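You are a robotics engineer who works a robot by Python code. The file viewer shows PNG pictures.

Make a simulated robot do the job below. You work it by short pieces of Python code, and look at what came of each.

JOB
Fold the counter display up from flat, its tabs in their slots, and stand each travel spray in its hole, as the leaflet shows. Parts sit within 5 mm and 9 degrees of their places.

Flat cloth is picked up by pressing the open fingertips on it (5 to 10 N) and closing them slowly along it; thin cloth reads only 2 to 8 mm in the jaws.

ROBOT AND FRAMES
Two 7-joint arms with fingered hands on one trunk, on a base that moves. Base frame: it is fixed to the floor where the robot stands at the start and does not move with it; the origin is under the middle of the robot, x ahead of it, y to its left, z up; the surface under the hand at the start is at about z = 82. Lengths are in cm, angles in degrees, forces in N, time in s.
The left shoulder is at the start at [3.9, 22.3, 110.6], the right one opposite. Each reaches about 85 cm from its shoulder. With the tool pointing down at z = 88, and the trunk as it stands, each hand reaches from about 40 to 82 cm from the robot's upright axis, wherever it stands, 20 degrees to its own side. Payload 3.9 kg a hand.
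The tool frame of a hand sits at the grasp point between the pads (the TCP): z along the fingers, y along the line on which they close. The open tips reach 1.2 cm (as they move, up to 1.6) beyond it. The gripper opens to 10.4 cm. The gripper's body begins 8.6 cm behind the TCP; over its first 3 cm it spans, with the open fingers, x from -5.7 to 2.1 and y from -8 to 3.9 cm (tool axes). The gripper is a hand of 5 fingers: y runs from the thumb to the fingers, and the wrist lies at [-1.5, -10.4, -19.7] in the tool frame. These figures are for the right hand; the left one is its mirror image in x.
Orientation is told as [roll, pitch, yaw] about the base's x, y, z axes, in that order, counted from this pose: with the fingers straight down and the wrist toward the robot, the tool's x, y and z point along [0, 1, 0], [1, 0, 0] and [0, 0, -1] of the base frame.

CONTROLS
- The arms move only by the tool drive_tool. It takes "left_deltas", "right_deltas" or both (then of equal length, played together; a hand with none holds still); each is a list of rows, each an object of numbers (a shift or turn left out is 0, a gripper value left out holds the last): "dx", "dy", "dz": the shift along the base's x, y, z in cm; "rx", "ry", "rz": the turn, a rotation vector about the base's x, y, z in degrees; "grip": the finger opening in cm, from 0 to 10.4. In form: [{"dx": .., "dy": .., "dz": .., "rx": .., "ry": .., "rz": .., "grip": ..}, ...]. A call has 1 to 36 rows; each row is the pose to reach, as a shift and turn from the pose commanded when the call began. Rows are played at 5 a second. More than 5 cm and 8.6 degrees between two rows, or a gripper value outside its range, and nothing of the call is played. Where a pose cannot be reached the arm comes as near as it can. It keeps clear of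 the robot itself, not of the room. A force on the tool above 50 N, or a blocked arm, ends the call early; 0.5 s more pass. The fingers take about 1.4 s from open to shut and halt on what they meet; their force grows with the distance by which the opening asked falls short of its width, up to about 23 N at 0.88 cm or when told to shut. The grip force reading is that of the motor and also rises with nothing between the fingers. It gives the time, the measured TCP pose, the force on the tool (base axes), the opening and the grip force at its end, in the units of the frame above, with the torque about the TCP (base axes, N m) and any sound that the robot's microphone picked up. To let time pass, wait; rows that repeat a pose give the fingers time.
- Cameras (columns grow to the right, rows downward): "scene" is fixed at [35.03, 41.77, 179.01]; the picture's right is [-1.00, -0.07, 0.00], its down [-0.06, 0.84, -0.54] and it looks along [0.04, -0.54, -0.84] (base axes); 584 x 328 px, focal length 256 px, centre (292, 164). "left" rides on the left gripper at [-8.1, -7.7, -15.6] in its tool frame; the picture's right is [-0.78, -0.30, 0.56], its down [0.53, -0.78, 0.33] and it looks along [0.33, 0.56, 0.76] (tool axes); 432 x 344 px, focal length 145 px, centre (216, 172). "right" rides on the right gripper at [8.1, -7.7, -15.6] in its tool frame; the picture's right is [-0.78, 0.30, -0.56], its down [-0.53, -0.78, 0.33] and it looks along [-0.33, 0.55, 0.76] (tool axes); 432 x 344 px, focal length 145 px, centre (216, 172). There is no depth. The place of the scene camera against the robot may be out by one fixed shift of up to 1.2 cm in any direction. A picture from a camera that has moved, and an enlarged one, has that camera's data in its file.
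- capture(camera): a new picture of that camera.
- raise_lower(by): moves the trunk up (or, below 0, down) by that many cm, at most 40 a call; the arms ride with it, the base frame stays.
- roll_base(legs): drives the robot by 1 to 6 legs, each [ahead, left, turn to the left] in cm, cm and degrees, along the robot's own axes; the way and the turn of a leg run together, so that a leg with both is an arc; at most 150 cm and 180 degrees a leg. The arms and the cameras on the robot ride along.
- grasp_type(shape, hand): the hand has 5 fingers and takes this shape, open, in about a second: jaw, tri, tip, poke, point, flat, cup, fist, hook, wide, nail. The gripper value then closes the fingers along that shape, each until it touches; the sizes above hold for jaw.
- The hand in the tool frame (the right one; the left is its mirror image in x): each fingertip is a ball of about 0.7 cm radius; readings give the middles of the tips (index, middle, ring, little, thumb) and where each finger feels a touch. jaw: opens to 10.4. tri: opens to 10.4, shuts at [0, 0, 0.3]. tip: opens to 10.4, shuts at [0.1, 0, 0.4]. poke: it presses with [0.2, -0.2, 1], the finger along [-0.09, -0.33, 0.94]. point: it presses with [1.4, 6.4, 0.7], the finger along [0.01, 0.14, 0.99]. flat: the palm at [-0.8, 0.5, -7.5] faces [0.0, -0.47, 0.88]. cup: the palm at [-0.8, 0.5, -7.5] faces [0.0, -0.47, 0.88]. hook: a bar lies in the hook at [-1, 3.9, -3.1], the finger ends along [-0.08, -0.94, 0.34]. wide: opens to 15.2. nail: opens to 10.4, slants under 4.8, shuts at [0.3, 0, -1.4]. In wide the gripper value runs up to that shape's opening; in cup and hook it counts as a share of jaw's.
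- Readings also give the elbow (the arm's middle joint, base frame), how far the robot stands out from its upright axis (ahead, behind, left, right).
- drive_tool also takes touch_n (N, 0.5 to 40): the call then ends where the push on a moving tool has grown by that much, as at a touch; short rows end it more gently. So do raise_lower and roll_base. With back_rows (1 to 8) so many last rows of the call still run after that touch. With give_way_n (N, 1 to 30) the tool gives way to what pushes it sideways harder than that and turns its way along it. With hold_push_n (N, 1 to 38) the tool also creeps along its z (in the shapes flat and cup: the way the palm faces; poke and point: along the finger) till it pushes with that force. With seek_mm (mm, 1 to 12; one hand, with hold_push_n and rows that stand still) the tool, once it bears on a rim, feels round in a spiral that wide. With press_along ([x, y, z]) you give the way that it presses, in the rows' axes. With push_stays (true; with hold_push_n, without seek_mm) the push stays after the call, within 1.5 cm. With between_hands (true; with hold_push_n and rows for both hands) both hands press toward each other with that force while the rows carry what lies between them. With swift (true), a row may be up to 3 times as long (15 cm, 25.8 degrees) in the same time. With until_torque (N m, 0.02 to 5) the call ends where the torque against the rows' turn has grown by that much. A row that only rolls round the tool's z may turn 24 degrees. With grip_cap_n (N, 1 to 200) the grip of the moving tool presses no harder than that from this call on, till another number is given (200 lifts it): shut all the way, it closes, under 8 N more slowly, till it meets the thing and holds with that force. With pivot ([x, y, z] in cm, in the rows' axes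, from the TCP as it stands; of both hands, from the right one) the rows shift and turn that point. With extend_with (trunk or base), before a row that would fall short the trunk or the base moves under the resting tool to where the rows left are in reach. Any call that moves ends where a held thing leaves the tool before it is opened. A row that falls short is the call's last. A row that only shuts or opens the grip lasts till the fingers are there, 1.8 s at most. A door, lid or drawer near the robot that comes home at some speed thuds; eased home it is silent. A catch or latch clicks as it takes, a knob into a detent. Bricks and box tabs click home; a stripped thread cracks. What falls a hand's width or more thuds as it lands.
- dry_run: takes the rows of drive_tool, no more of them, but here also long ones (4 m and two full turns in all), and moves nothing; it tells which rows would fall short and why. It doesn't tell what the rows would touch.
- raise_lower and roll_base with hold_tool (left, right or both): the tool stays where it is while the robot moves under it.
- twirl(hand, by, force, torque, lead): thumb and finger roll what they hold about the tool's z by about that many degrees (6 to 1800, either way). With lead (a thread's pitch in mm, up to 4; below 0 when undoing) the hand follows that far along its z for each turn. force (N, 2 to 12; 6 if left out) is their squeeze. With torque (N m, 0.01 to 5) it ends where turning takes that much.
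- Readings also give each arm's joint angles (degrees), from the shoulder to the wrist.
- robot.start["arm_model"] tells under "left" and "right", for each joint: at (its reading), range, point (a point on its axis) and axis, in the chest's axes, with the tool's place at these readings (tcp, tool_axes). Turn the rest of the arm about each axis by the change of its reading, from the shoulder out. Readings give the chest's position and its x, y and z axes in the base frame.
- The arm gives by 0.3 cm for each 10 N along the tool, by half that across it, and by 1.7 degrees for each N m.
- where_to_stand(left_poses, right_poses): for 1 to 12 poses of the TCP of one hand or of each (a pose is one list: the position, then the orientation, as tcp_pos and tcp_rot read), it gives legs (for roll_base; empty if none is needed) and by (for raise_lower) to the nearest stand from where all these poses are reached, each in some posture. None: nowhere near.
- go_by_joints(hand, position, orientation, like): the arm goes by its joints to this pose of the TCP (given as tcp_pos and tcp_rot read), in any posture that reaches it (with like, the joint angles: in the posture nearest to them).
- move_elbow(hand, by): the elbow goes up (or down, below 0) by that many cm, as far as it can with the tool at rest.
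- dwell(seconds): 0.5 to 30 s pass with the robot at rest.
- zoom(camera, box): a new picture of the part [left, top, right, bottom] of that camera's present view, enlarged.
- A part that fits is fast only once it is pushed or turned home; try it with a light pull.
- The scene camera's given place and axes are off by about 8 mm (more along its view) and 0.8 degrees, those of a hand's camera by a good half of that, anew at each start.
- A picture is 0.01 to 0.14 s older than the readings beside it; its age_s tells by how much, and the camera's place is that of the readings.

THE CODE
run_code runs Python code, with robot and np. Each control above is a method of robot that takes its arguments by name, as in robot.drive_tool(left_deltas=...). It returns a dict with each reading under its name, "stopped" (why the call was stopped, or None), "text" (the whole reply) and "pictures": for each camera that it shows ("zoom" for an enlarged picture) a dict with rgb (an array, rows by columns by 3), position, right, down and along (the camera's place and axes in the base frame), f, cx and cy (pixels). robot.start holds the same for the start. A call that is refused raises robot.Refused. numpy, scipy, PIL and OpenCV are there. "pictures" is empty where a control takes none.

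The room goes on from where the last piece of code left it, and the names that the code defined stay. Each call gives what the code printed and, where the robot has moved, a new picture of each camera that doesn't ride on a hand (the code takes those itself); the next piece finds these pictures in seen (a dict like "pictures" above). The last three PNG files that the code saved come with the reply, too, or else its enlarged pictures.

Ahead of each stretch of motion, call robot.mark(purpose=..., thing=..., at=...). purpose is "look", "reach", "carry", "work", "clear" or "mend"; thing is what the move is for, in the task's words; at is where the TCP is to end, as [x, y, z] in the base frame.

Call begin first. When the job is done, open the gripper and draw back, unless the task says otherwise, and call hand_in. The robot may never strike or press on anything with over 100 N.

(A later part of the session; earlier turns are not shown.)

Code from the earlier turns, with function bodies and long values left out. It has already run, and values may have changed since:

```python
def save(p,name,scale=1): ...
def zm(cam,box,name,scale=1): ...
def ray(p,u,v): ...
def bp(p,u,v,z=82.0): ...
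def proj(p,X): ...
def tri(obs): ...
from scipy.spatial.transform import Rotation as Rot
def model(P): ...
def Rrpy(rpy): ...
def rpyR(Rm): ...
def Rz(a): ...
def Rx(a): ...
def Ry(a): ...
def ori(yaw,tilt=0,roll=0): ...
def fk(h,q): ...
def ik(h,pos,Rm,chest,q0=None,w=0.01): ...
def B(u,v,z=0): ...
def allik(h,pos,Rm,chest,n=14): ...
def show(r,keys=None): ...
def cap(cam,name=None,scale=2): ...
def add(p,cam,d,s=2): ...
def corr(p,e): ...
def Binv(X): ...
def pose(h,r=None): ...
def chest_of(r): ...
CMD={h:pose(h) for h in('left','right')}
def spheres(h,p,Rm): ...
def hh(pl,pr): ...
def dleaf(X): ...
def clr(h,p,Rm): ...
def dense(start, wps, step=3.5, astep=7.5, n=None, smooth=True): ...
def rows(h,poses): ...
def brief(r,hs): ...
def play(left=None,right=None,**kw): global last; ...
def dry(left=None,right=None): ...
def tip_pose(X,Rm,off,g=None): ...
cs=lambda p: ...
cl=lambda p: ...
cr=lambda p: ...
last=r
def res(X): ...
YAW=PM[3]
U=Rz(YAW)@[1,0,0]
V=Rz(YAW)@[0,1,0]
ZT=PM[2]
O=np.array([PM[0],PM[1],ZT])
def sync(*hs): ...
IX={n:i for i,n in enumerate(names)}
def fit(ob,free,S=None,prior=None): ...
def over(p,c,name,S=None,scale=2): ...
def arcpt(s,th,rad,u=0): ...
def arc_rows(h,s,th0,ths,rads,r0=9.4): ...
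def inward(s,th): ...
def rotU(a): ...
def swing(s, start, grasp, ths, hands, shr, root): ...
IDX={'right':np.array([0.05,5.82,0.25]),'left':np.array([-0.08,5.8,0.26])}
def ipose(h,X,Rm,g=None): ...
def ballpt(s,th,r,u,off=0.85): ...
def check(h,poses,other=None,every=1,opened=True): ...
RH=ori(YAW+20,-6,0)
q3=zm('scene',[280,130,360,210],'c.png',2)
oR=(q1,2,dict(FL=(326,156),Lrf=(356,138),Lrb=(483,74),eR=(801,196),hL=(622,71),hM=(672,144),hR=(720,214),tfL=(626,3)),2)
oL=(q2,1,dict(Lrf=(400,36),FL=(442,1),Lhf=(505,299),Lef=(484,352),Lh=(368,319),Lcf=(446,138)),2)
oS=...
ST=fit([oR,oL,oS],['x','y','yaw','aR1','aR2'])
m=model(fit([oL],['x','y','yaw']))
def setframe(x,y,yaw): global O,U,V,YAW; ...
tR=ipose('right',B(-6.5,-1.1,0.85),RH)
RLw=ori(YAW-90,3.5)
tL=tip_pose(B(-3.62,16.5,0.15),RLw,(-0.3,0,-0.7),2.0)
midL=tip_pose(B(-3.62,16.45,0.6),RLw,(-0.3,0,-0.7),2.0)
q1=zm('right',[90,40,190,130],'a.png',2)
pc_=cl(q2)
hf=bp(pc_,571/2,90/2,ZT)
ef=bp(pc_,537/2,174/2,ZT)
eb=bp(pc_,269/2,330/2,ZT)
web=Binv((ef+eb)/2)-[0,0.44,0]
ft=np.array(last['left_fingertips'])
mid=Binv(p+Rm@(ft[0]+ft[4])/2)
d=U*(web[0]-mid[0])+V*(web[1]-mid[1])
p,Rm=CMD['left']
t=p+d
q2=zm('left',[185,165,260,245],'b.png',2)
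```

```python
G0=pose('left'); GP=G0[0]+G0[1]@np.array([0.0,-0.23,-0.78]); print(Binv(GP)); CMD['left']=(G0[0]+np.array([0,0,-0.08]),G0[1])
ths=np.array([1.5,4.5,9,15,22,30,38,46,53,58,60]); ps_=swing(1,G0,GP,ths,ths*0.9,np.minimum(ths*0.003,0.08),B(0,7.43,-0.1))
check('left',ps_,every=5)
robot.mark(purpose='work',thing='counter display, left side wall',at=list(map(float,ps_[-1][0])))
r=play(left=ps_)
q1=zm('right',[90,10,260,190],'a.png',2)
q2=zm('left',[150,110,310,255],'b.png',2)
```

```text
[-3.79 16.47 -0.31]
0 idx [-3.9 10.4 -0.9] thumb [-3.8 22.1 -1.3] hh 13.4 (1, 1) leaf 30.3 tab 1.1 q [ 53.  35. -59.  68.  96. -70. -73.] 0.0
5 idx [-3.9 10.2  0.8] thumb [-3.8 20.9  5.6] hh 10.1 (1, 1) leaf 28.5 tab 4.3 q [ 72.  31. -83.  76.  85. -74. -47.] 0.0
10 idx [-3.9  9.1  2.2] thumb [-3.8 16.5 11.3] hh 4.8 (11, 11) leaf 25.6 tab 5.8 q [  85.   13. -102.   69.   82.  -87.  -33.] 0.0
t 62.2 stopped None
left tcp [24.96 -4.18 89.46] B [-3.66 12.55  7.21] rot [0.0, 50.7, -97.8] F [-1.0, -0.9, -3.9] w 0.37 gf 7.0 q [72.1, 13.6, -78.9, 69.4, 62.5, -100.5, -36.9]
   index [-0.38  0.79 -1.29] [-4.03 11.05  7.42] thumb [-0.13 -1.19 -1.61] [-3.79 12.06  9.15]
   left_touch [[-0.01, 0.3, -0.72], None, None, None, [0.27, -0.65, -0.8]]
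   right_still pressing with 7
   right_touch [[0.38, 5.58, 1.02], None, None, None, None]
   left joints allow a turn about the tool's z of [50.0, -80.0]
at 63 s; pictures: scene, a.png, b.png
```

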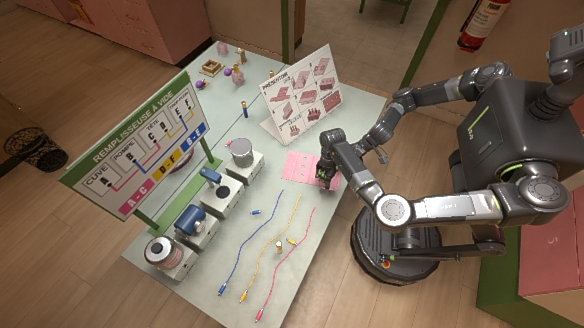

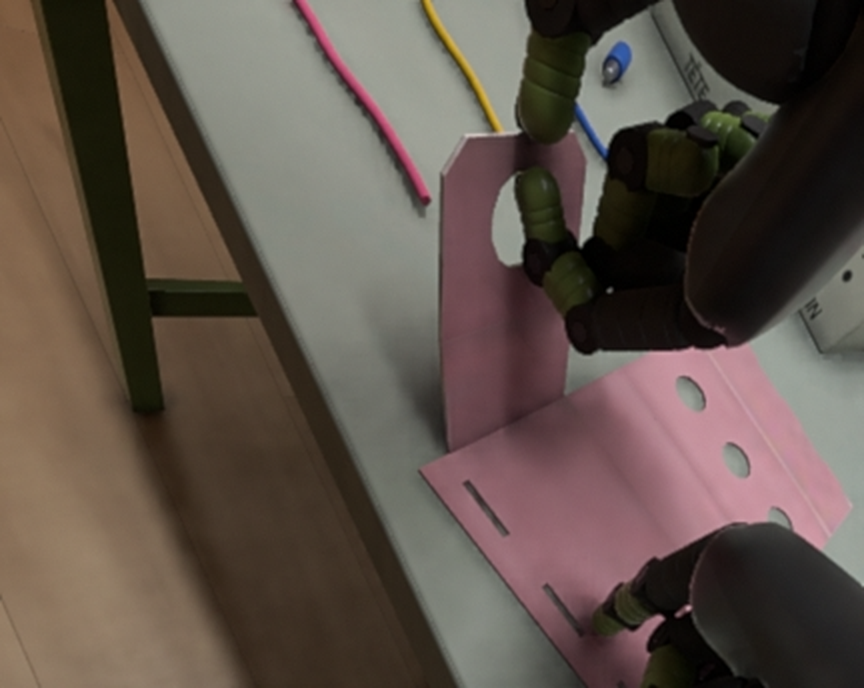

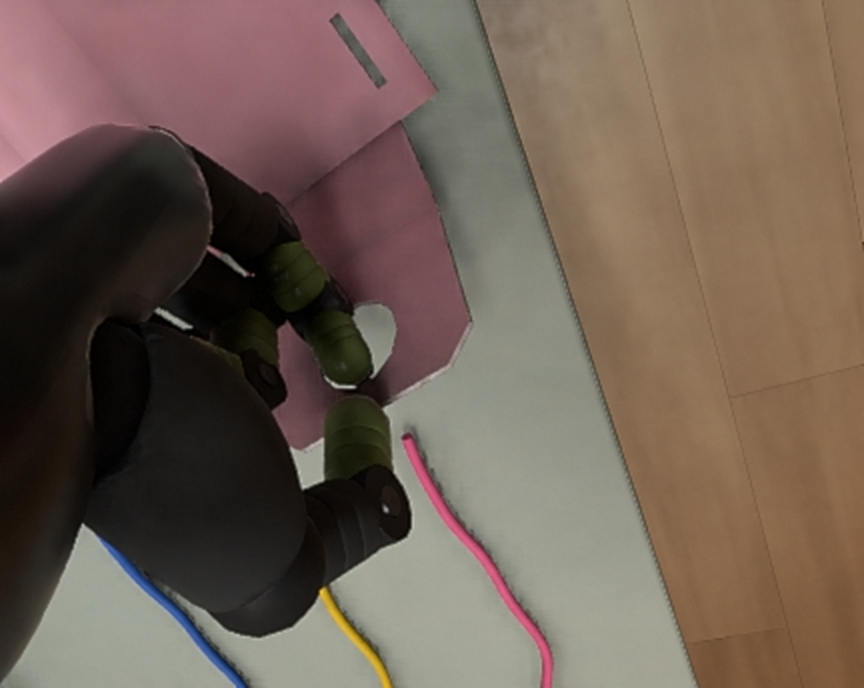

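```python
RP=ori(YAW-15,-8,-42)
p0,Rm0=CMD['left']
rv=Rot.from_matrix(RP@Rm0.T).as_rotvec(); Ri=lambda t: Rot.from_rotvec(rv*t).as_matrix()@Rm0
app=[(p0+np.array([0,0,-0.1]),Rm0,2.0)]*2+dense(CMD['left'],[(B(-6,16.5,11.5),Ri(0.45),10.4),ipose('left',B(-5.9,19.3,4.5),Ri(0.92),10.4),ipose('left',B(-5.9,17.6,2.4),RP,10.4)],astep=8)
check('left',app,every=3)
robot.mark(purpose='reach',thing='counter display, left side wall',at=list(map(float,app[-1][0])))
r=play(left=app)
q1=zm('right',[90,10,260,190],'a.png',2)
q2=zm('left',[142,110,302,255],'b.png',2)
```

```text
0 idx [-3.9  9.1  2.1] thumb [-3.8 16.5 11.2] hh 4.9 (11, 11) leaf 25.6 tab 5.7 q [  85.   13. -102.   69.   82.  -87.  -33.] 0.0
3 idx [-3.9  9.5  3.6] thumb [-4.8 17.7 11.9] hh 6.9 (11, 11) leaf 26.9 tab 7.2 q [ 86.  18. -99.  71.  86. -86. -29.] 0.0
6 idx [-3.7 10.8  6.9] thumb [-7.3 20.1 13.1] hh 11.9 (11, 11) leaf 30.8 tab 10.4 q [ 84.  30. -91.  76.  94. -82. -19.] 0.0
9 idx [-3.9 13.1  8.1] thumb [-10.3  22.1  12.3] hh 15.5 (0, 1) leaf 35.0 tab 10.9 q [ 76.  42. -79.  83.  97. -76.  -9.] 0.0
12 idx [-4.9 16.5  6.1] thumb [-13.9  23.7   8.6] hh 18.3 (11, 11) leaf 38.7 tab 7.4 q [ 54.  53. -59.  90.  97. -67.  -2.] 0.0
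15 idx [-5.9 18.3  3.3] thumb [-16.6  22.9   4.6] hh 19.9 (11, 11) leaf 40.8 tab 3.1 q [ 25.  52. -31.  94.  93. -60.   4.] 0.0
16 idx [-5.9 17.6  2.4] thumb [-16.8  21.8   3.6] hh 19.2 (11, 11) leaf 40.2 tab 2.0 q [ 21.  50. -28.  95.  91. -58.   6.] 0.0
t 67.3 stopped None
left tcp [18.68  4.41 85.51] B [-11.07  20.19   3.26] rot [-42.2, 6.3, -28.3] F [-0.6, -0.1, 0.3] w 10.38 gf 0.0 q [27.2, 55.1, -39.2, 93.8, 98.2, -51.4, 4.7]
   index [-0.04  5.83  0.19] [-5.7  18.03  2.51] thumb [ 0.06 -5.92  0.08] [-16.6   22.23   3.81]
   right_still pressing with 7
   right_touch [[0.43, 5.58, 1.01], None, None, None, None]
   left joints allow a turn about the tool's z of [100.0, -180.0]
at 68 s; pictures: scene, a.png, b.png
```

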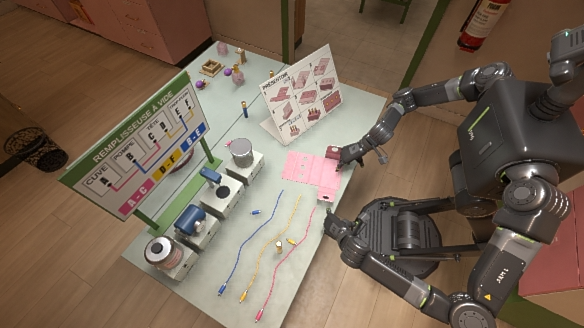

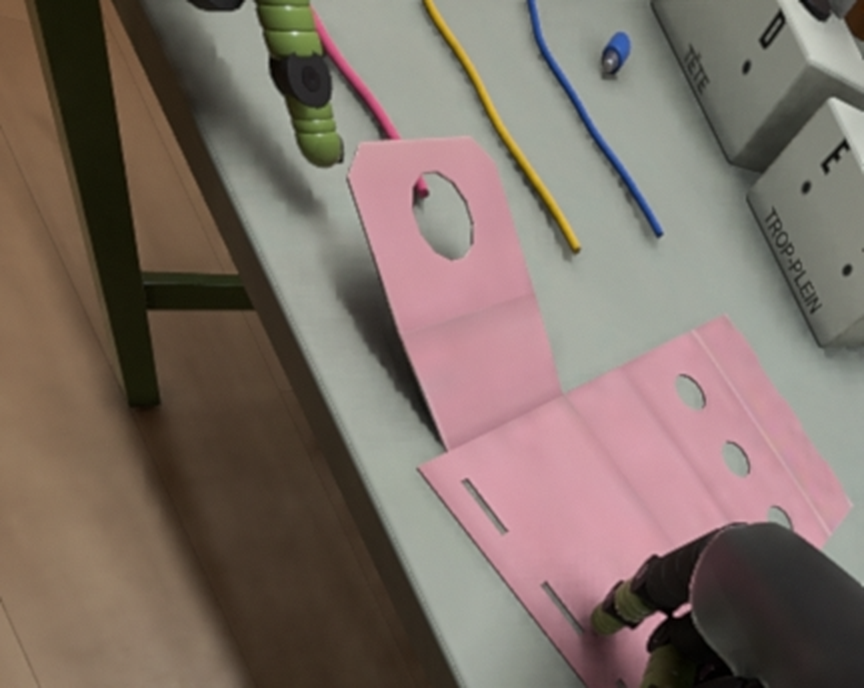

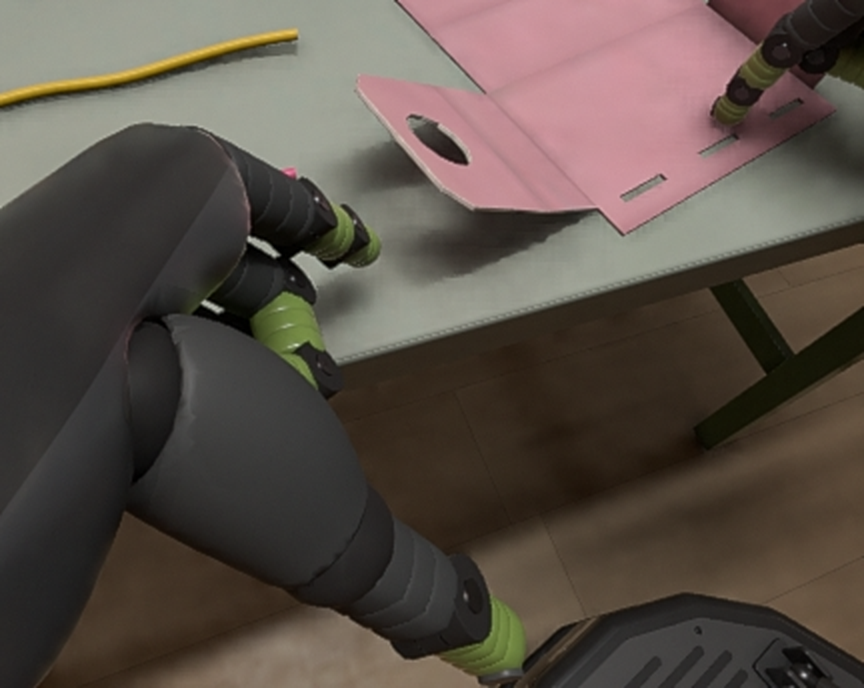

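```python
ST[IX['aL1']]=25
oR=(q1,2,dict(FL=(420,466),Lrf=(448,451),Lrb=(563,394),Lcf=(402,337),Lcb=(535,294),Lhf=(349,177),Lef=(358,141),Leb=(472,136),Lh=(443,215),eR=(852,505),eL=(726,315),hL=(690,391),hM=(736,458)),2)
oL=(q2,1,dict(FL=(623,233),FR=(835,107),Lrf=(597,207),Lrb=(487,92),Lhf=(474,207),Lef=(445,189),Leb=(358,88),Lhb=(361,75),Lh=(438,138)),2)
ST=fit([oR,oL],['x','y','yaw','aL1','aL2']); setframe(ST[0],ST[1],ST[3])
m=model(ST); print(Binv((m['Lef']+m['Leb'])/2))
sync('left')
sw=[ipose('left',ballpt(1,t,r_,-5.75),ori(YAW-15,-8,-ro)) for t,r_,ro in((22,9.3,42),(27,9,42),(35,9,42),(44,9,42),(54,8.7,42),(64,7.8,41),(75,6.4,39),(87,5.0,37),(99,4.0,35),(111,3.6,33),(122,3.6,31),(130.5,3.6,30),(130.5,3.6,30))]
check('left',sw,every=4)
```

```text
{'x': 26.44, 'y': -17.11, 'yaw': -9.05, 'aL1': 27.11, 'aL2': 5.6} rms 1.13
[-3.62 15.66  4.76]
0 idx [-5.8 16.4  2.6] thumb [-16.7  20.6   3.8] hh 18.3 (11, 11) leaf 39.4 tab 2.2 q [ 23.  49. -30.  95.  91. -58.   6.] 0.0
4 idx [-5.8 13.3  6.5] thumb [-16.7  17.5   7.7] hh 15.9 (0, 1) leaf 37.9 tab 6.0 q [ 29.  52. -37. 101.  90. -56.  17.] 0.0
8 idx [-5.7  7.7  4. ] thumb [-16.7  11.7   5.3] hh 8.4 (11, 11) leaf 33.6 tab 4.3 q [ 39.  49. -54. 105.  74. -50.  32.] 0.0
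12 idx [-5.7  5.8  3.2] thumb [-16.7   9.7   4.6] hh 4.9 (11, 11) leaf 32.2 tab 4.0 q [ 43.  46. -60. 107.  64. -52.  41.] 0.0
at 68 s; pictures: none, as the robot has not moved
```

```python
robot.mark(purpose='work',thing='counter display, left side wall',at=list(map(float,sw[-1][0])))
r=play(left=sw)
q1=zm('right',[110,50,260,200],'a.png',2)
q2=zm('left',[142,110,302,255],'b.png',2)
```

```text
t 70.8 stopped None
left tcp [16.58 -7.9  86.35] B [-11.19   7.55   4.1 ] rot [-30.2, 6.7, -27.8] F [0.4, 1.3, 1.2] w 10.31 gf 0.0 q [37.6, 43.5, -52.0, 107.3, 61.7, -56.0, 38.4]
   index [0.04 5.81 0.35] [-5.81  5.57  3.1 ] thumb [ 0.06 -5.92  0.08] [-16.76   9.45   4.69]
   left_touch [[-0.4, 6.45, 0.72], None, None, None, None]
   right_still pressing with 7
   right_touch [[0.41, 5.62, 0.93], None, None, None, None]
   left joints allow a turn about the tool's z of [180.0, -150.0]
at 71 s; pictures: scene, a.png, b.png
```

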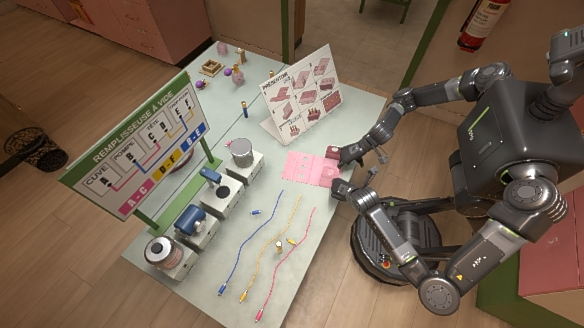

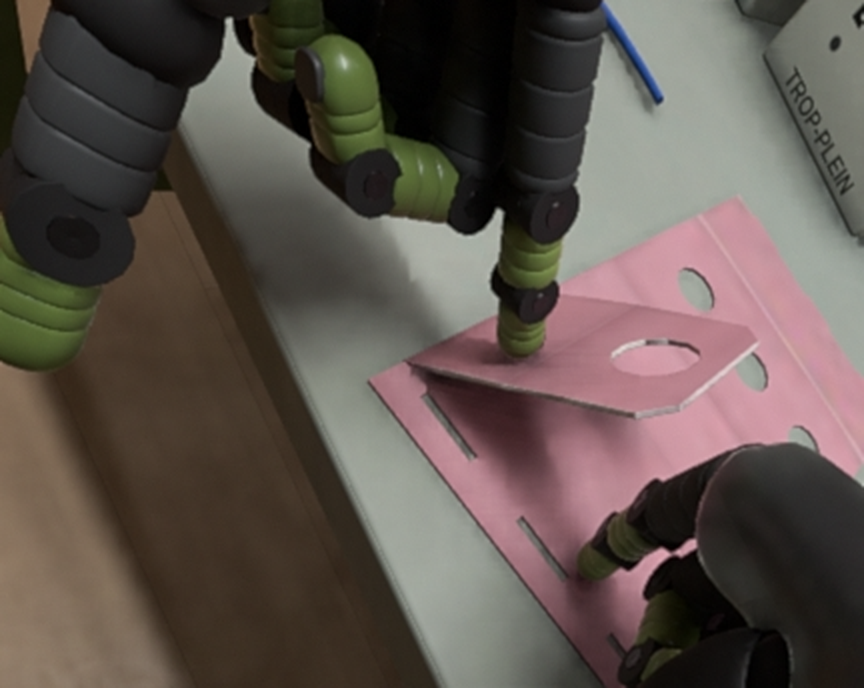

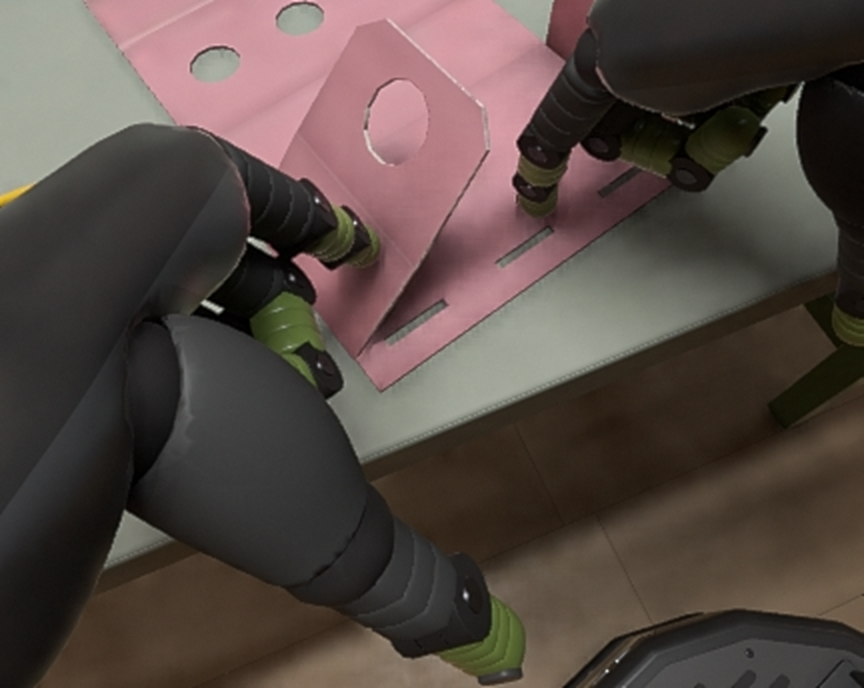

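```python
ST[IX['aL1']]=130
ST=fit([(q1,2,dict(FL=(369,381),Lrf=(408,364),Lhf=(636,418),Lef=(681,410),Leb=(759,347),eL=(738,197),hL=(697,288)),2),(q2,1,dict(FL=(382,391),Lhf=(490,151),Lef=(487,111),Leb=(390,21),hL=(215,63),hM=(299,18)),2)],['x','y','yaw','aL1','aL2'])
sync('left')
RF=ori(YAW-68,-12,0)
pL=dense(CMD['left'],[ipose('left',B(-5.8,8.8,4.4),ori(YAW-18,-8,-29)),ipose('left',B(-5.6,9.6,9.0),ori(YAW-42,-10,-15)),ipose('left',B(-5.4,8.9,11.0),ori(YAW-60,-11,-4)),ipose('left',B(-5.4,7.3,11.1),RF)],step=2.5)
print(len(pL)); check('left',pL,every=2)
def flap_ball(s,al,be,u,d=None,nd=15):
    a=np.radians(al); g=np.radians(al+be); c=4.23*np.array([-np.cos(a),np.sin(a)]); e=np.array([-np.cos(g),np.sin(g)]); no=np.array([-np.sin(g),-np.cos(g)])
    if al+be<=180+nd: X=c+5.24*e+0.17*no+0.72*np.array([np.sin(np.radians(nd)),np.cos(np.radians(nd))])
    else: X=c+(5.24-(al+be-180-nd)*0.019)*e+0.89*no
    return B(u,s*(7.485-X[0]),X[1])
AB=[(96,10),(102,20),(103,33),(102,47),(101,61),(100,75),(100,89),(100,102),(99,114),(98,124),(98,130)]
fl=[ipose('left',flap_ball(1,a,b,-5.4),RF) for a,b in AB]; check('left',fl,every=2)
```

```text
{'x': 26.35, 'y': -17.18, 'yaw': -8.88, 'aL1': 122.33, 'aL2': 19.3} rms 1.33
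11
0 idx [-5.8  6.5  3.6] thumb [-16.8  10.5   5. ] hh 5.5 (11, 11) leaf 32.7 tab 4.4 q [ 44.  47. -60. 107.  66. -52.  39.] 0.0
2 idx [-5.7  8.9  5.3] thumb [-16.1  14.2   6.8] hh 8.6 (11, 11) leaf 34.3 tab 6.5 q [ 49.  50. -61. 105.  75. -55.  27.] 0.0
4 idx [-5.6  9.3  7.7] thumb [-14.7  16.5   9.4] hh 10.2 (11, 11) leaf 34.9 tab 9.5 q [ 60.  50. -67. 102.  83. -61.  14.] 0.0
6 idx [-5.5  9.4  9.6] thumb [-13.   18.2  11.6] hh 11.4 (11, 11) leaf 35.3 tab 12.1 q [ 68.  48. -72. 100.  86. -66.   1.] 0.0
8 idx [-5.4  8.9 11. ] thumb [-11.   19.   13.2] hh 11.5 (0, 5) leaf 35.1 tab 13.8 q [ 74.  45. -76.  99.  87. -69. -10.] 0.0
10 idx [-5.4  7.3 11.1] thumb [-9.6 18.  13.6] hh 10.1 (0, 5) leaf 33.8 tab 14.1 q [ 77.  42. -78.  98.  86. -69. -16.] 0.0
0 idx [-5.4  5.6 10. ] thumb [-9.6 16.3 12.5] hh 8.2 (0, 5) leaf 32.2 tab 13.0 q [ 75.  40. -79.  98.  84. -69. -14.] 0.0
2 idx [-5.4  2.7  8.6] thumb [-9.6 13.4 11.1] hh 5.4 (0, 5) leaf 29.9 tab 11.6 q [ 74.  36. -79.  96.  81. -68. -11.] 0.0
4 idx [-5.4  1.6  6.6] thumb [-9.6 12.2  9.1] hh 4.0 (0, 1) leaf 28.5 tab 9.6 q [ 71.  34. -79.  95.  78. -67. -11.] 0.0
6 idx [-5.4  1.4  4.2] thumb [-9.6 12.   6.7] hh 2.4 (11, 11) leaf 27.5 tab 7.2 q [ 68.  33. -78.  93.  76. -66. -12.] 0.0
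8 idx [-5.4  2.2  2.3] thumb [-9.6 12.9  4.8] hh 2.1 (11, 11) leaf 27.4 tab 5.2 q [ 65.  33. -77.  92.  74. -65. -14.] 0.0
10 idx [-5.4  3.1  1.4] thumb [-9.6 13.8  3.9] hh 2.6 (11, 11) leaf 27.6 tab 4.3 q [ 63.  34. -76.  92.  74. -65. -16.] 0.0
at 71 s; pictures: none, as the robot has not moved
```

```python
setframe(ST[0],ST[1],ST[3])
RF=ori(YAW-72,-12,0)
pL=dense(CMD['left'],[ipose('left',B(-5.8,8.8,4.4),ori(YAW-18,-8,-29)),ipose('left',B(-5.6,9.6,9.0),ori(YAW-42,-10,-15)),ipose('left',B(-5.4,8.9,11.0),ori(YAW-62,-11,-4)),ipose('left',B(-5.4,7.3,11.1),RF)],step=2.5)
robot.mark(purpose='reach',thing='counter display, left flap',at=list(map(float,pL[-1][0])))
r=play(left=pL)
q1=zm('right',[120,10,270,190],'a.png',2)
q2=zm('left',[170,110,300,240],'b.png',2)
q3=zm('scene',[280,130,360,210],'c.png',2)
```

```text
t 74.6 stopped None
left tcp [21.37 -3.64 94.68] B [-7.01 12.6  12.43] rot [0.2, 12.3, -81.0] F [-0.6, 0.2, -0.1] w 9.73 gf 0.1 q [62.5, 37.5, -57.9, 96.6, 78.3, -82.4, -23.2]
   index [-0.02  5.91  0.22] [-5.27  7.15 10.96] thumb [ 0.06 -5.92  0.08] [-8.74 18.14 13.61]
   right_still pressing with 7
   right_touch [[0.41, 5.55, 0.96], None, None, None, None]
   left joints allow a turn about the tool's z of [150.0, -190.0]
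at 75 s; pictures: scene, a.png, b.png, c.png
```

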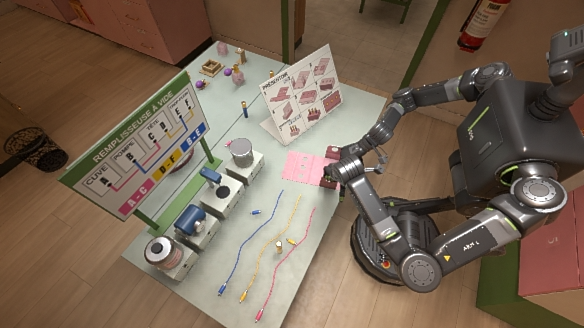

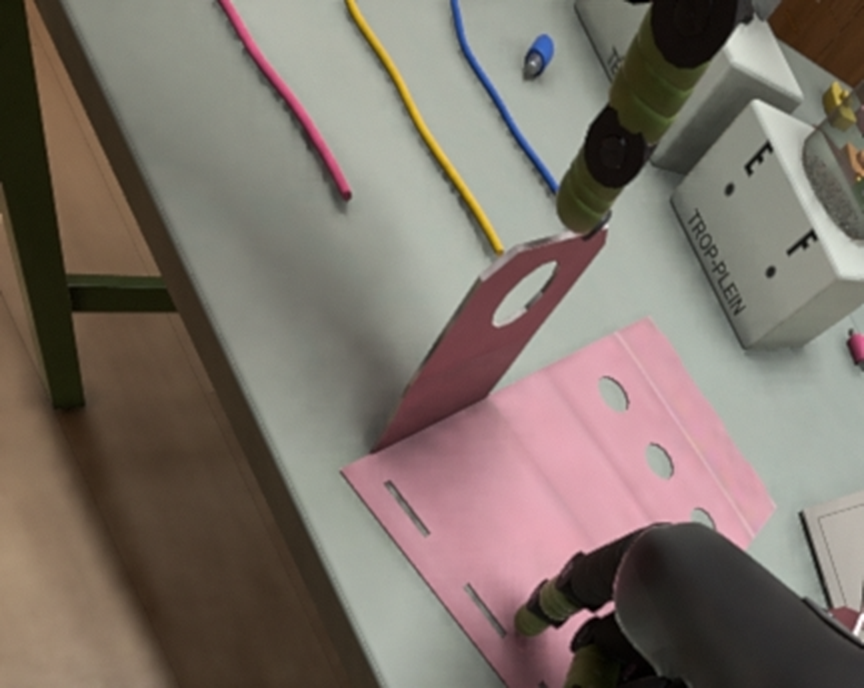

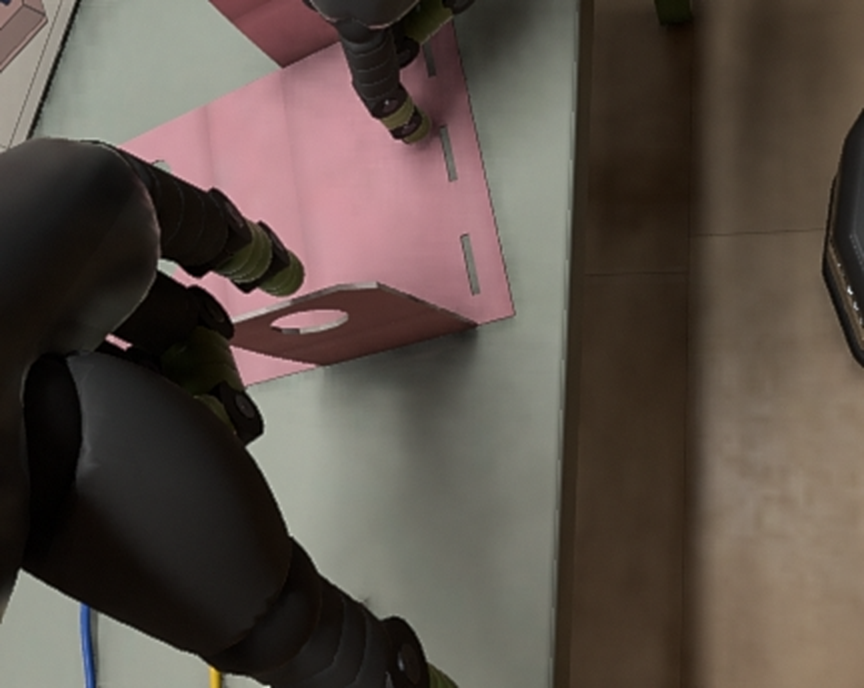

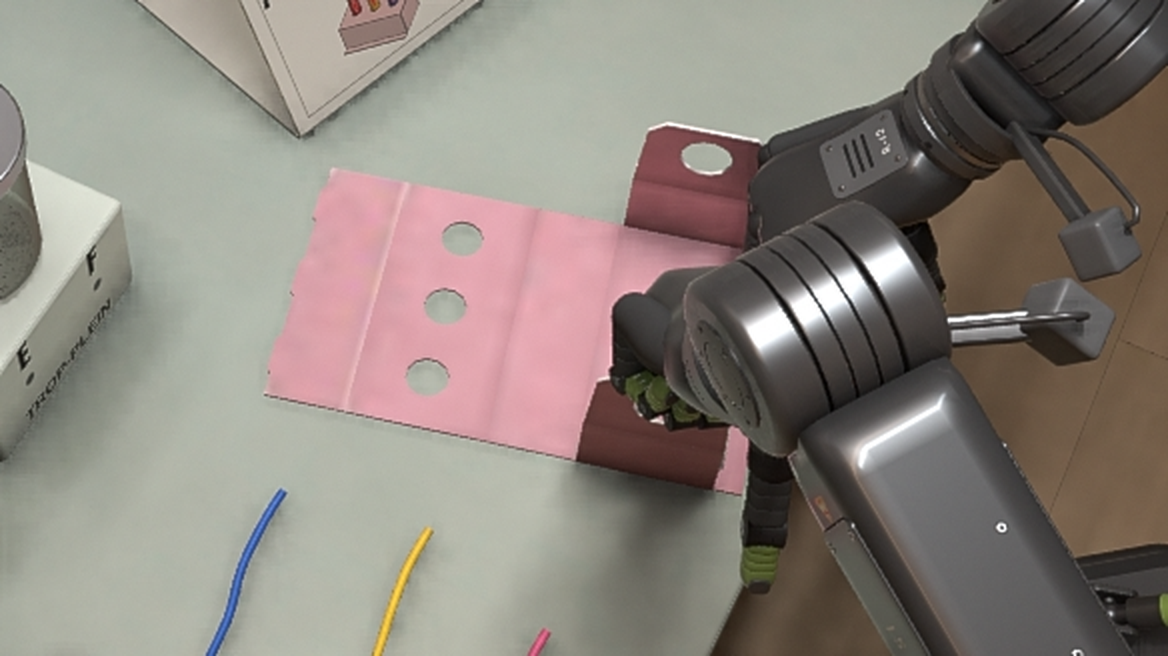

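```python
ST[IX['aL1']]=90; ST[IX['aL2']]=3
oR=(q1,2,dict(FL=(342,470),Lrf=(377,450),Lrb=(488,398),Lhf=(484,281),Lef=(514,256),Leb=(607,225),eL=(651,318),eR=(776,506),hL=(613,394),hM=(659,460)),2)
oL=(q2,1,dict(FL=(514,314),Lhf=(378,282),Lef=(332,285),Rrb=(281,67)),2)
oS=(q3,0,dict(eR=(333,168),eL=(265,394),hL=(428,377),hM=(445,306),hR=(462,238),Rrb=(624,224),Reb=(668,126),Rhb=(649,133),Rh=(707,158)),2)
ST=fit([oR,oL,oS],['x','y','yaw','aL1','aL2','aR1','aR2']); setframe(ST[0],ST[1],ST[3])
for n,a,b in(('Lhf',(484,281),(378,282)),('Lef',(514,256),(332,285)),('Lef outer',(506,250),(334,291)),('ball',(584,208),(281,275))):
    X,e=tri([(cr(q1),a[0]/2,a[1]/2),(cl(q2),b[0]/2,b[1]/2)]); print(n,Binv(X),np.round(e,2))
p,Rm=pose('left'); print(Binv(p+Rm@np.array(last['left_fingertips'][0])))
m=model(ST); print(Binv(m['Lef']),Binv(m['Leb']))
```

```text
{'x': 26.23, 'y': -17.21, 'yaw': -9.09, 'aL1': 81.12, 'aL2': 15.63, 'aR1': 86.53, 'aR2': 6.98} rms 1.38
Lhf [-6.98  7.52  8.71] [0.07 0.07]
Lef [-5.88  7.53  9.28] [0.24 0.24]
Lef outer [-5.94  7.74  9.26] [0.28 0.28]
ball [-4.98  7.23 10.91] [0.08 0.08]
[-5.18  7.19 10.96]
[-5.98  7.52  9.38] [-1.26  7.52  9.38]
at 75 s; pictures: none, as the robot has not moved
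```

```python
sync('left'); p,Rm=pose('left'); IDX['left']=np.array(last['left_fingertips'][0])
RF=Rm
dz=np.array([0,0,-0.22])
first=[ipose('left',B(-5.25,7.5,10.45),RF),ipose('left',B(-5.25,7.5,10.05),RF),ipose('left',B(-5.25,7.35,9.87),RF)]
AB=[(93,7),(97,13),(101,22),(102,33),(102,45)]
fl=[ipose('left',flap_ball(1,a,b,-5.25)+dz,RF) for a,b in AB]
robot.mark(purpose='work',thing='counter display, left flap',at=list(map(float,fl[-1][0])))
r=play(left=first+fl)
q1=zm('right',[120,40,270,200],'a.png',2)
q2=zm('left',[170,110,300,240],'b.png',2)
```

```text
t 77.2 stopped None
left tcp [20.29 -8.65 91.38] B [-7.22  7.52  9.13] rot [0.1, 12.4, -81.0] F [-0.6, -0.8, 0.3] w 9.73 gf 0.1 q [61.1, 31.1, -62.3, 94.8, 72.9, -78.7, -18.9]
   index [-0.02  5.91  0.22] [-5.46  2.07  7.65] thumb [ 0.06 -5.92  0.08] [-8.96 13.05 10.32]
   right_still pressing with 7
   right_touch [[0.3, 5.52, 1.07], None, None, None, None]
   left joints allow a turn about the tool's z of [150.0, -180.0]
at 77 s; pictures: scene, a.png, b.png
```

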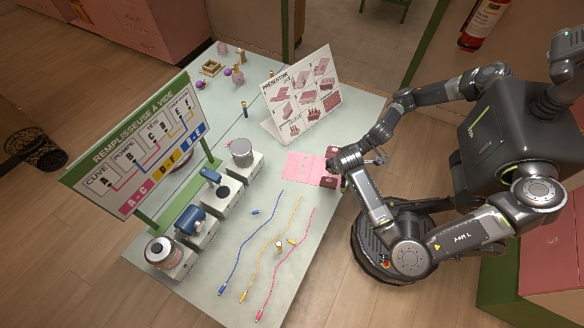

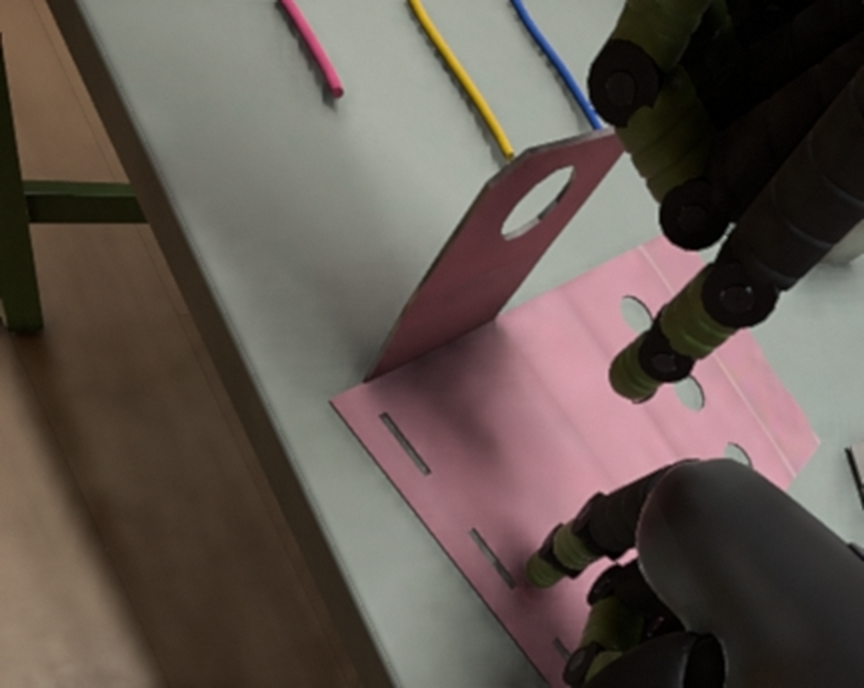

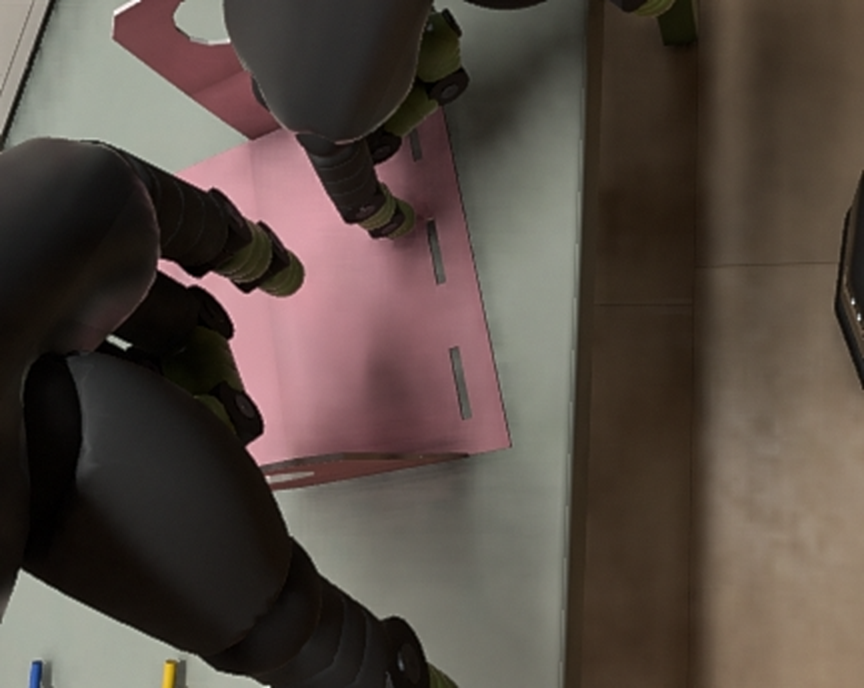

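```python
sync('left')
pL=dense(CMD['left'],[ipose('left',B(-5.1,4.2,10.4),RF),ipose('left',B(-5.05,7.2,10.8),RF),ipose('left',B(-5.05,7.6,10.3),RF)],step=2.0)
robot.mark(purpose='mend',thing='counter display, left flap',at=list(map(float,pL[-1][0])))
r=play(left=pL)
q1=zm('right',[185,35,245,95],'a.png',2)
q2=zm('left',[195,145,250,195],'b.png',2)
```

```text
t 79.0 stopped None
left tcp [21.89 -3.09 94.02] B [-6.51 13.26 11.77] rot [0.1, 12.3, -80.9] F [0.5, 0.8, -0.5] w 9.73 gf 0.1 q [62.0, 38.0, -58.4, 95.8, 78.3, -81.4, -24.4]
   index [-0.02  5.91  0.22] [-4.75  7.82 10.3 ] thumb [ 0.06 -5.92  0.08] [-8.27 18.79 12.95]
   right_still pressing with 7
   right_touch [[0.43, 5.49, 1.07], None, None, None, None]
   left joints allow a turn about the tool's z of [150.0, -190.0]
at 79 s; pictures: scene, a.png, b.png
```

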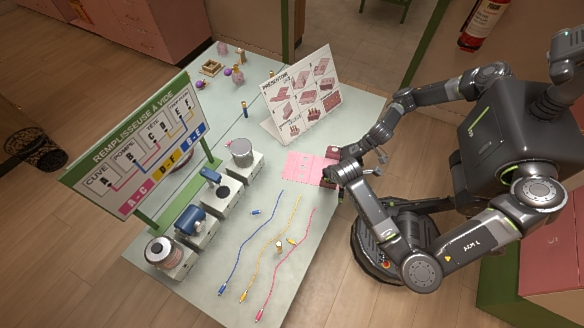

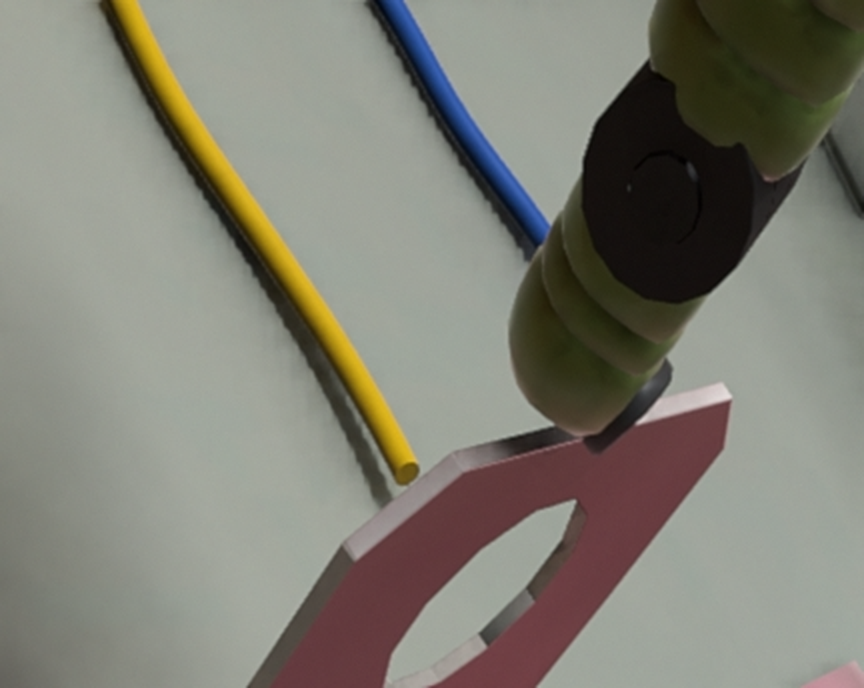

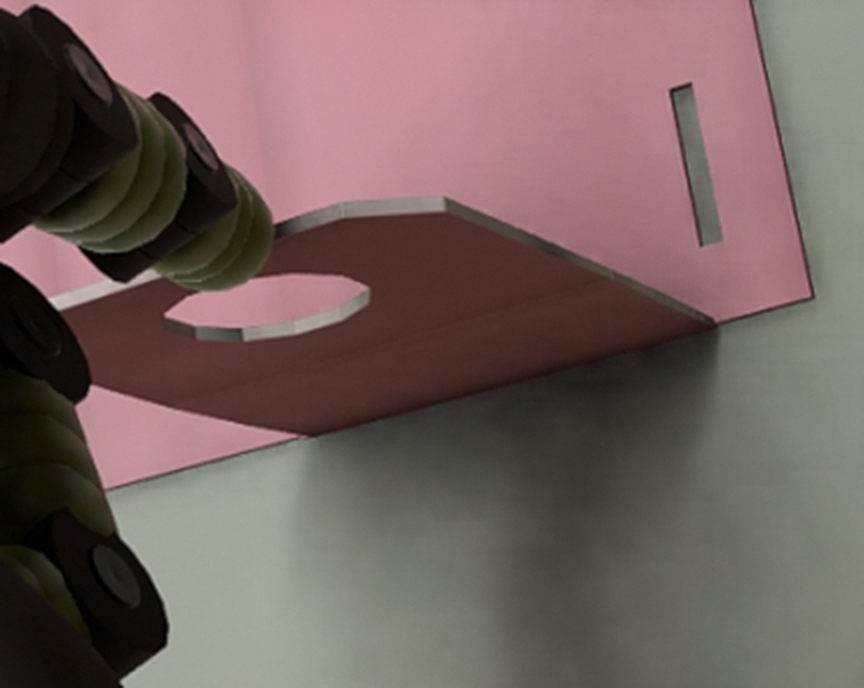

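```python
for n,a,b in(('Lef inner',(466,472),(343,203)),('Lef outer',(455,453),(341,216)),('Lhf inner',(354,560),(444,197)),('Lhf outer',(344,544),(444,210)),('ball',(583,362),(216,233))):
    X,e=tri([(cr(q1),a[0]/2,a[1]/2),(cl(q2),b[0]/2,b[1]/2)]); print(n,Binv(X),np.round(e,2))
p,Rm=pose('left'); X=p+Rm@np.array(last['left_fingertips'][0]); print(Binv(X),proj(cr(q1),X)*2,proj(cl(q2),X)*2)
print('nail end',[Binv(bp(cr(q1),598/2,452/2,ZT+z)) for z in (9.5,9.7)])
print('Leb',[Binv(bp(cr(q1),732/2,400/2,ZT+z)) for z in (9.2,9.4)])
```

```text
Lef inner [-6.03  7.5   9.4 ] [0.08 0.08]
Lef outer [-6.01  7.66  9.42] [0.1 0.1]
Lhf inner [-6.93  7.51  8.62] [0.1 0.1]
Lhf outer [-6.91  7.67  8.62] [0.11 0.11]
ball [-4.8   7.67 10.16] [0.09 0.09]
[-4.75  7.82 10.3 ] [596.57 332.45] [213.44 248.86]
nail end [array([-4.39,  7.31,  9.5 ]), array([-4.75,  7.19,  9.7 ])]
Leb [array([-1.12,  7.63,  9.2 ]), array([-1.54,  7.5 ,  9.4 ])]
at 79 s; pictures: none, as the robot has not moved
```

```python
p,Rm=CMD['left']
robot.mark(purpose='work',thing='counter display, left flap',at=list(map(float,p-[0,0,0.3])))
r=play(left=[(p-V*0.05,Rm,None)]*5,hold_push_n=2.5,press_along=[0,0,-1])
q1=zm('right',[150,35,260,150],'a.png',2)
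q2=zm('left',[195,145,250,195],'b.png',2)
```

```text
t 80.9 stopped None
left tcp [21.72 -3.08 93.63] B [-6.68 13.25 11.38] rot [0.2, 12.2, -81.0] F [1.3, 0.2, 2.6] w 9.62 gf 0.1 q [61.5, 38.0, -58.5, 95.7, 78.0, -80.8, -24.7]
   index [0.08 5.83 0.17] [-4.85  7.89  9.98] thumb [ 0.06 -5.92  0.08] [-8.43 18.78 12.55]
   left_mean force [-0.01, 0.34, 0.75]
   left_touch [[-0.04, 5.93, 0.67], None, None, None, None]
   right_mean force [1.88, 0.04, 6.52]
   right_still pressing with 7
   right_touch [[0.4, 5.56, 1.15], None, None, None, None]
   left joints allow a turn about the tool's z of [150.0, -190.0]
at 81 s; pictures: scene, a.png, b.png
```

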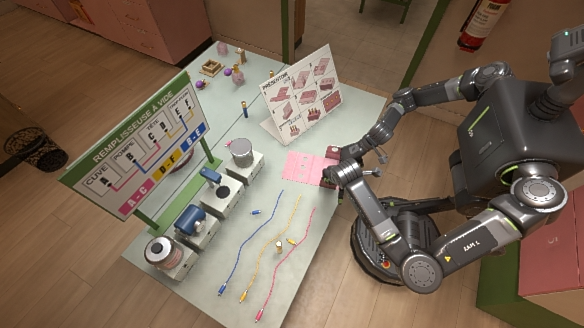

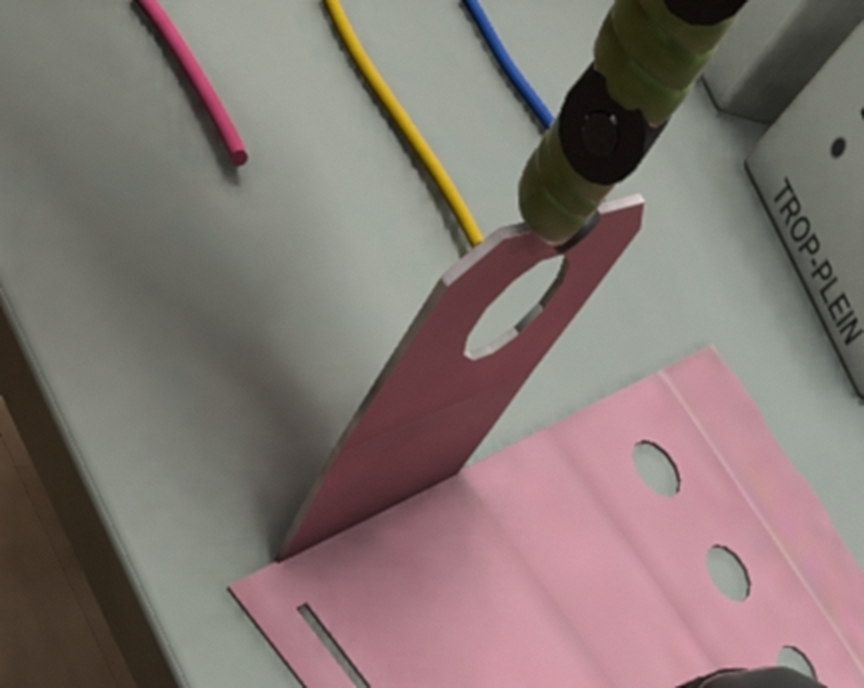

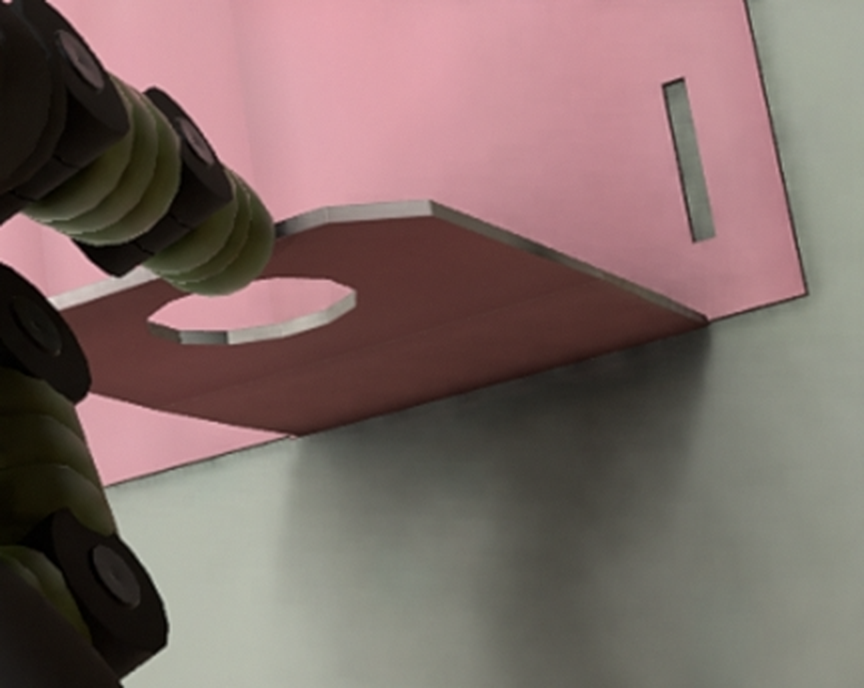

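```python
p,Rm=CMD['left']; P0=p.copy()
def edge(al,be):
    a=np.radians(al); g=np.radians(al+be); return 4.2*np.array([-np.cos(a),np.sin(a)])+5.21*np.array([-np.cos(g),np.sin(g)])
e0=edge(88,3)
def eposes(s,P0,Rm,AB): return [(P0-s*V*(edge(a,b)-e0)[0]+np.array([0,0,(edge(a,b)-e0)[1]]),Rm,None) for a,b in AB]
ps_=eposes(1,P0,Rm,[(90,6),(93,11),(96,16),(98,21),(99,25),(99,25)])
r=play(left=ps_,hold_push_n=3,press_along=inward(1,103))
q1=zm('right',[150,35,270,160],'a.png',2)
q2=zm('left',[185,135,265,205],'b.png',2)
```

```text
t 84.8 stopped None
left tcp [21.14 -6.55 91.87] B [-6.71  9.73  9.62] rot [0.2, 12.1, -81.0] F [0.2, 0.8, -0.2] w 9.53 gf 0.1 q [60.7, 33.4, -60.4, 94.6, 74.5, -79.3, -21.7]
   index [0.05 5.26 0.46] [-5.09  4.95  8.07] thumb [ 0.06 -5.92  0.08] [-8.45 15.26 10.78]
   right_still pressing with 7
   right_touch [[0.39, 5.49, 1.05], None, None, None, None]
   left joints allow a turn about the tool's z of [150.0, -190.0]
at 85 s; pictures: scene, a.png, b.png
```

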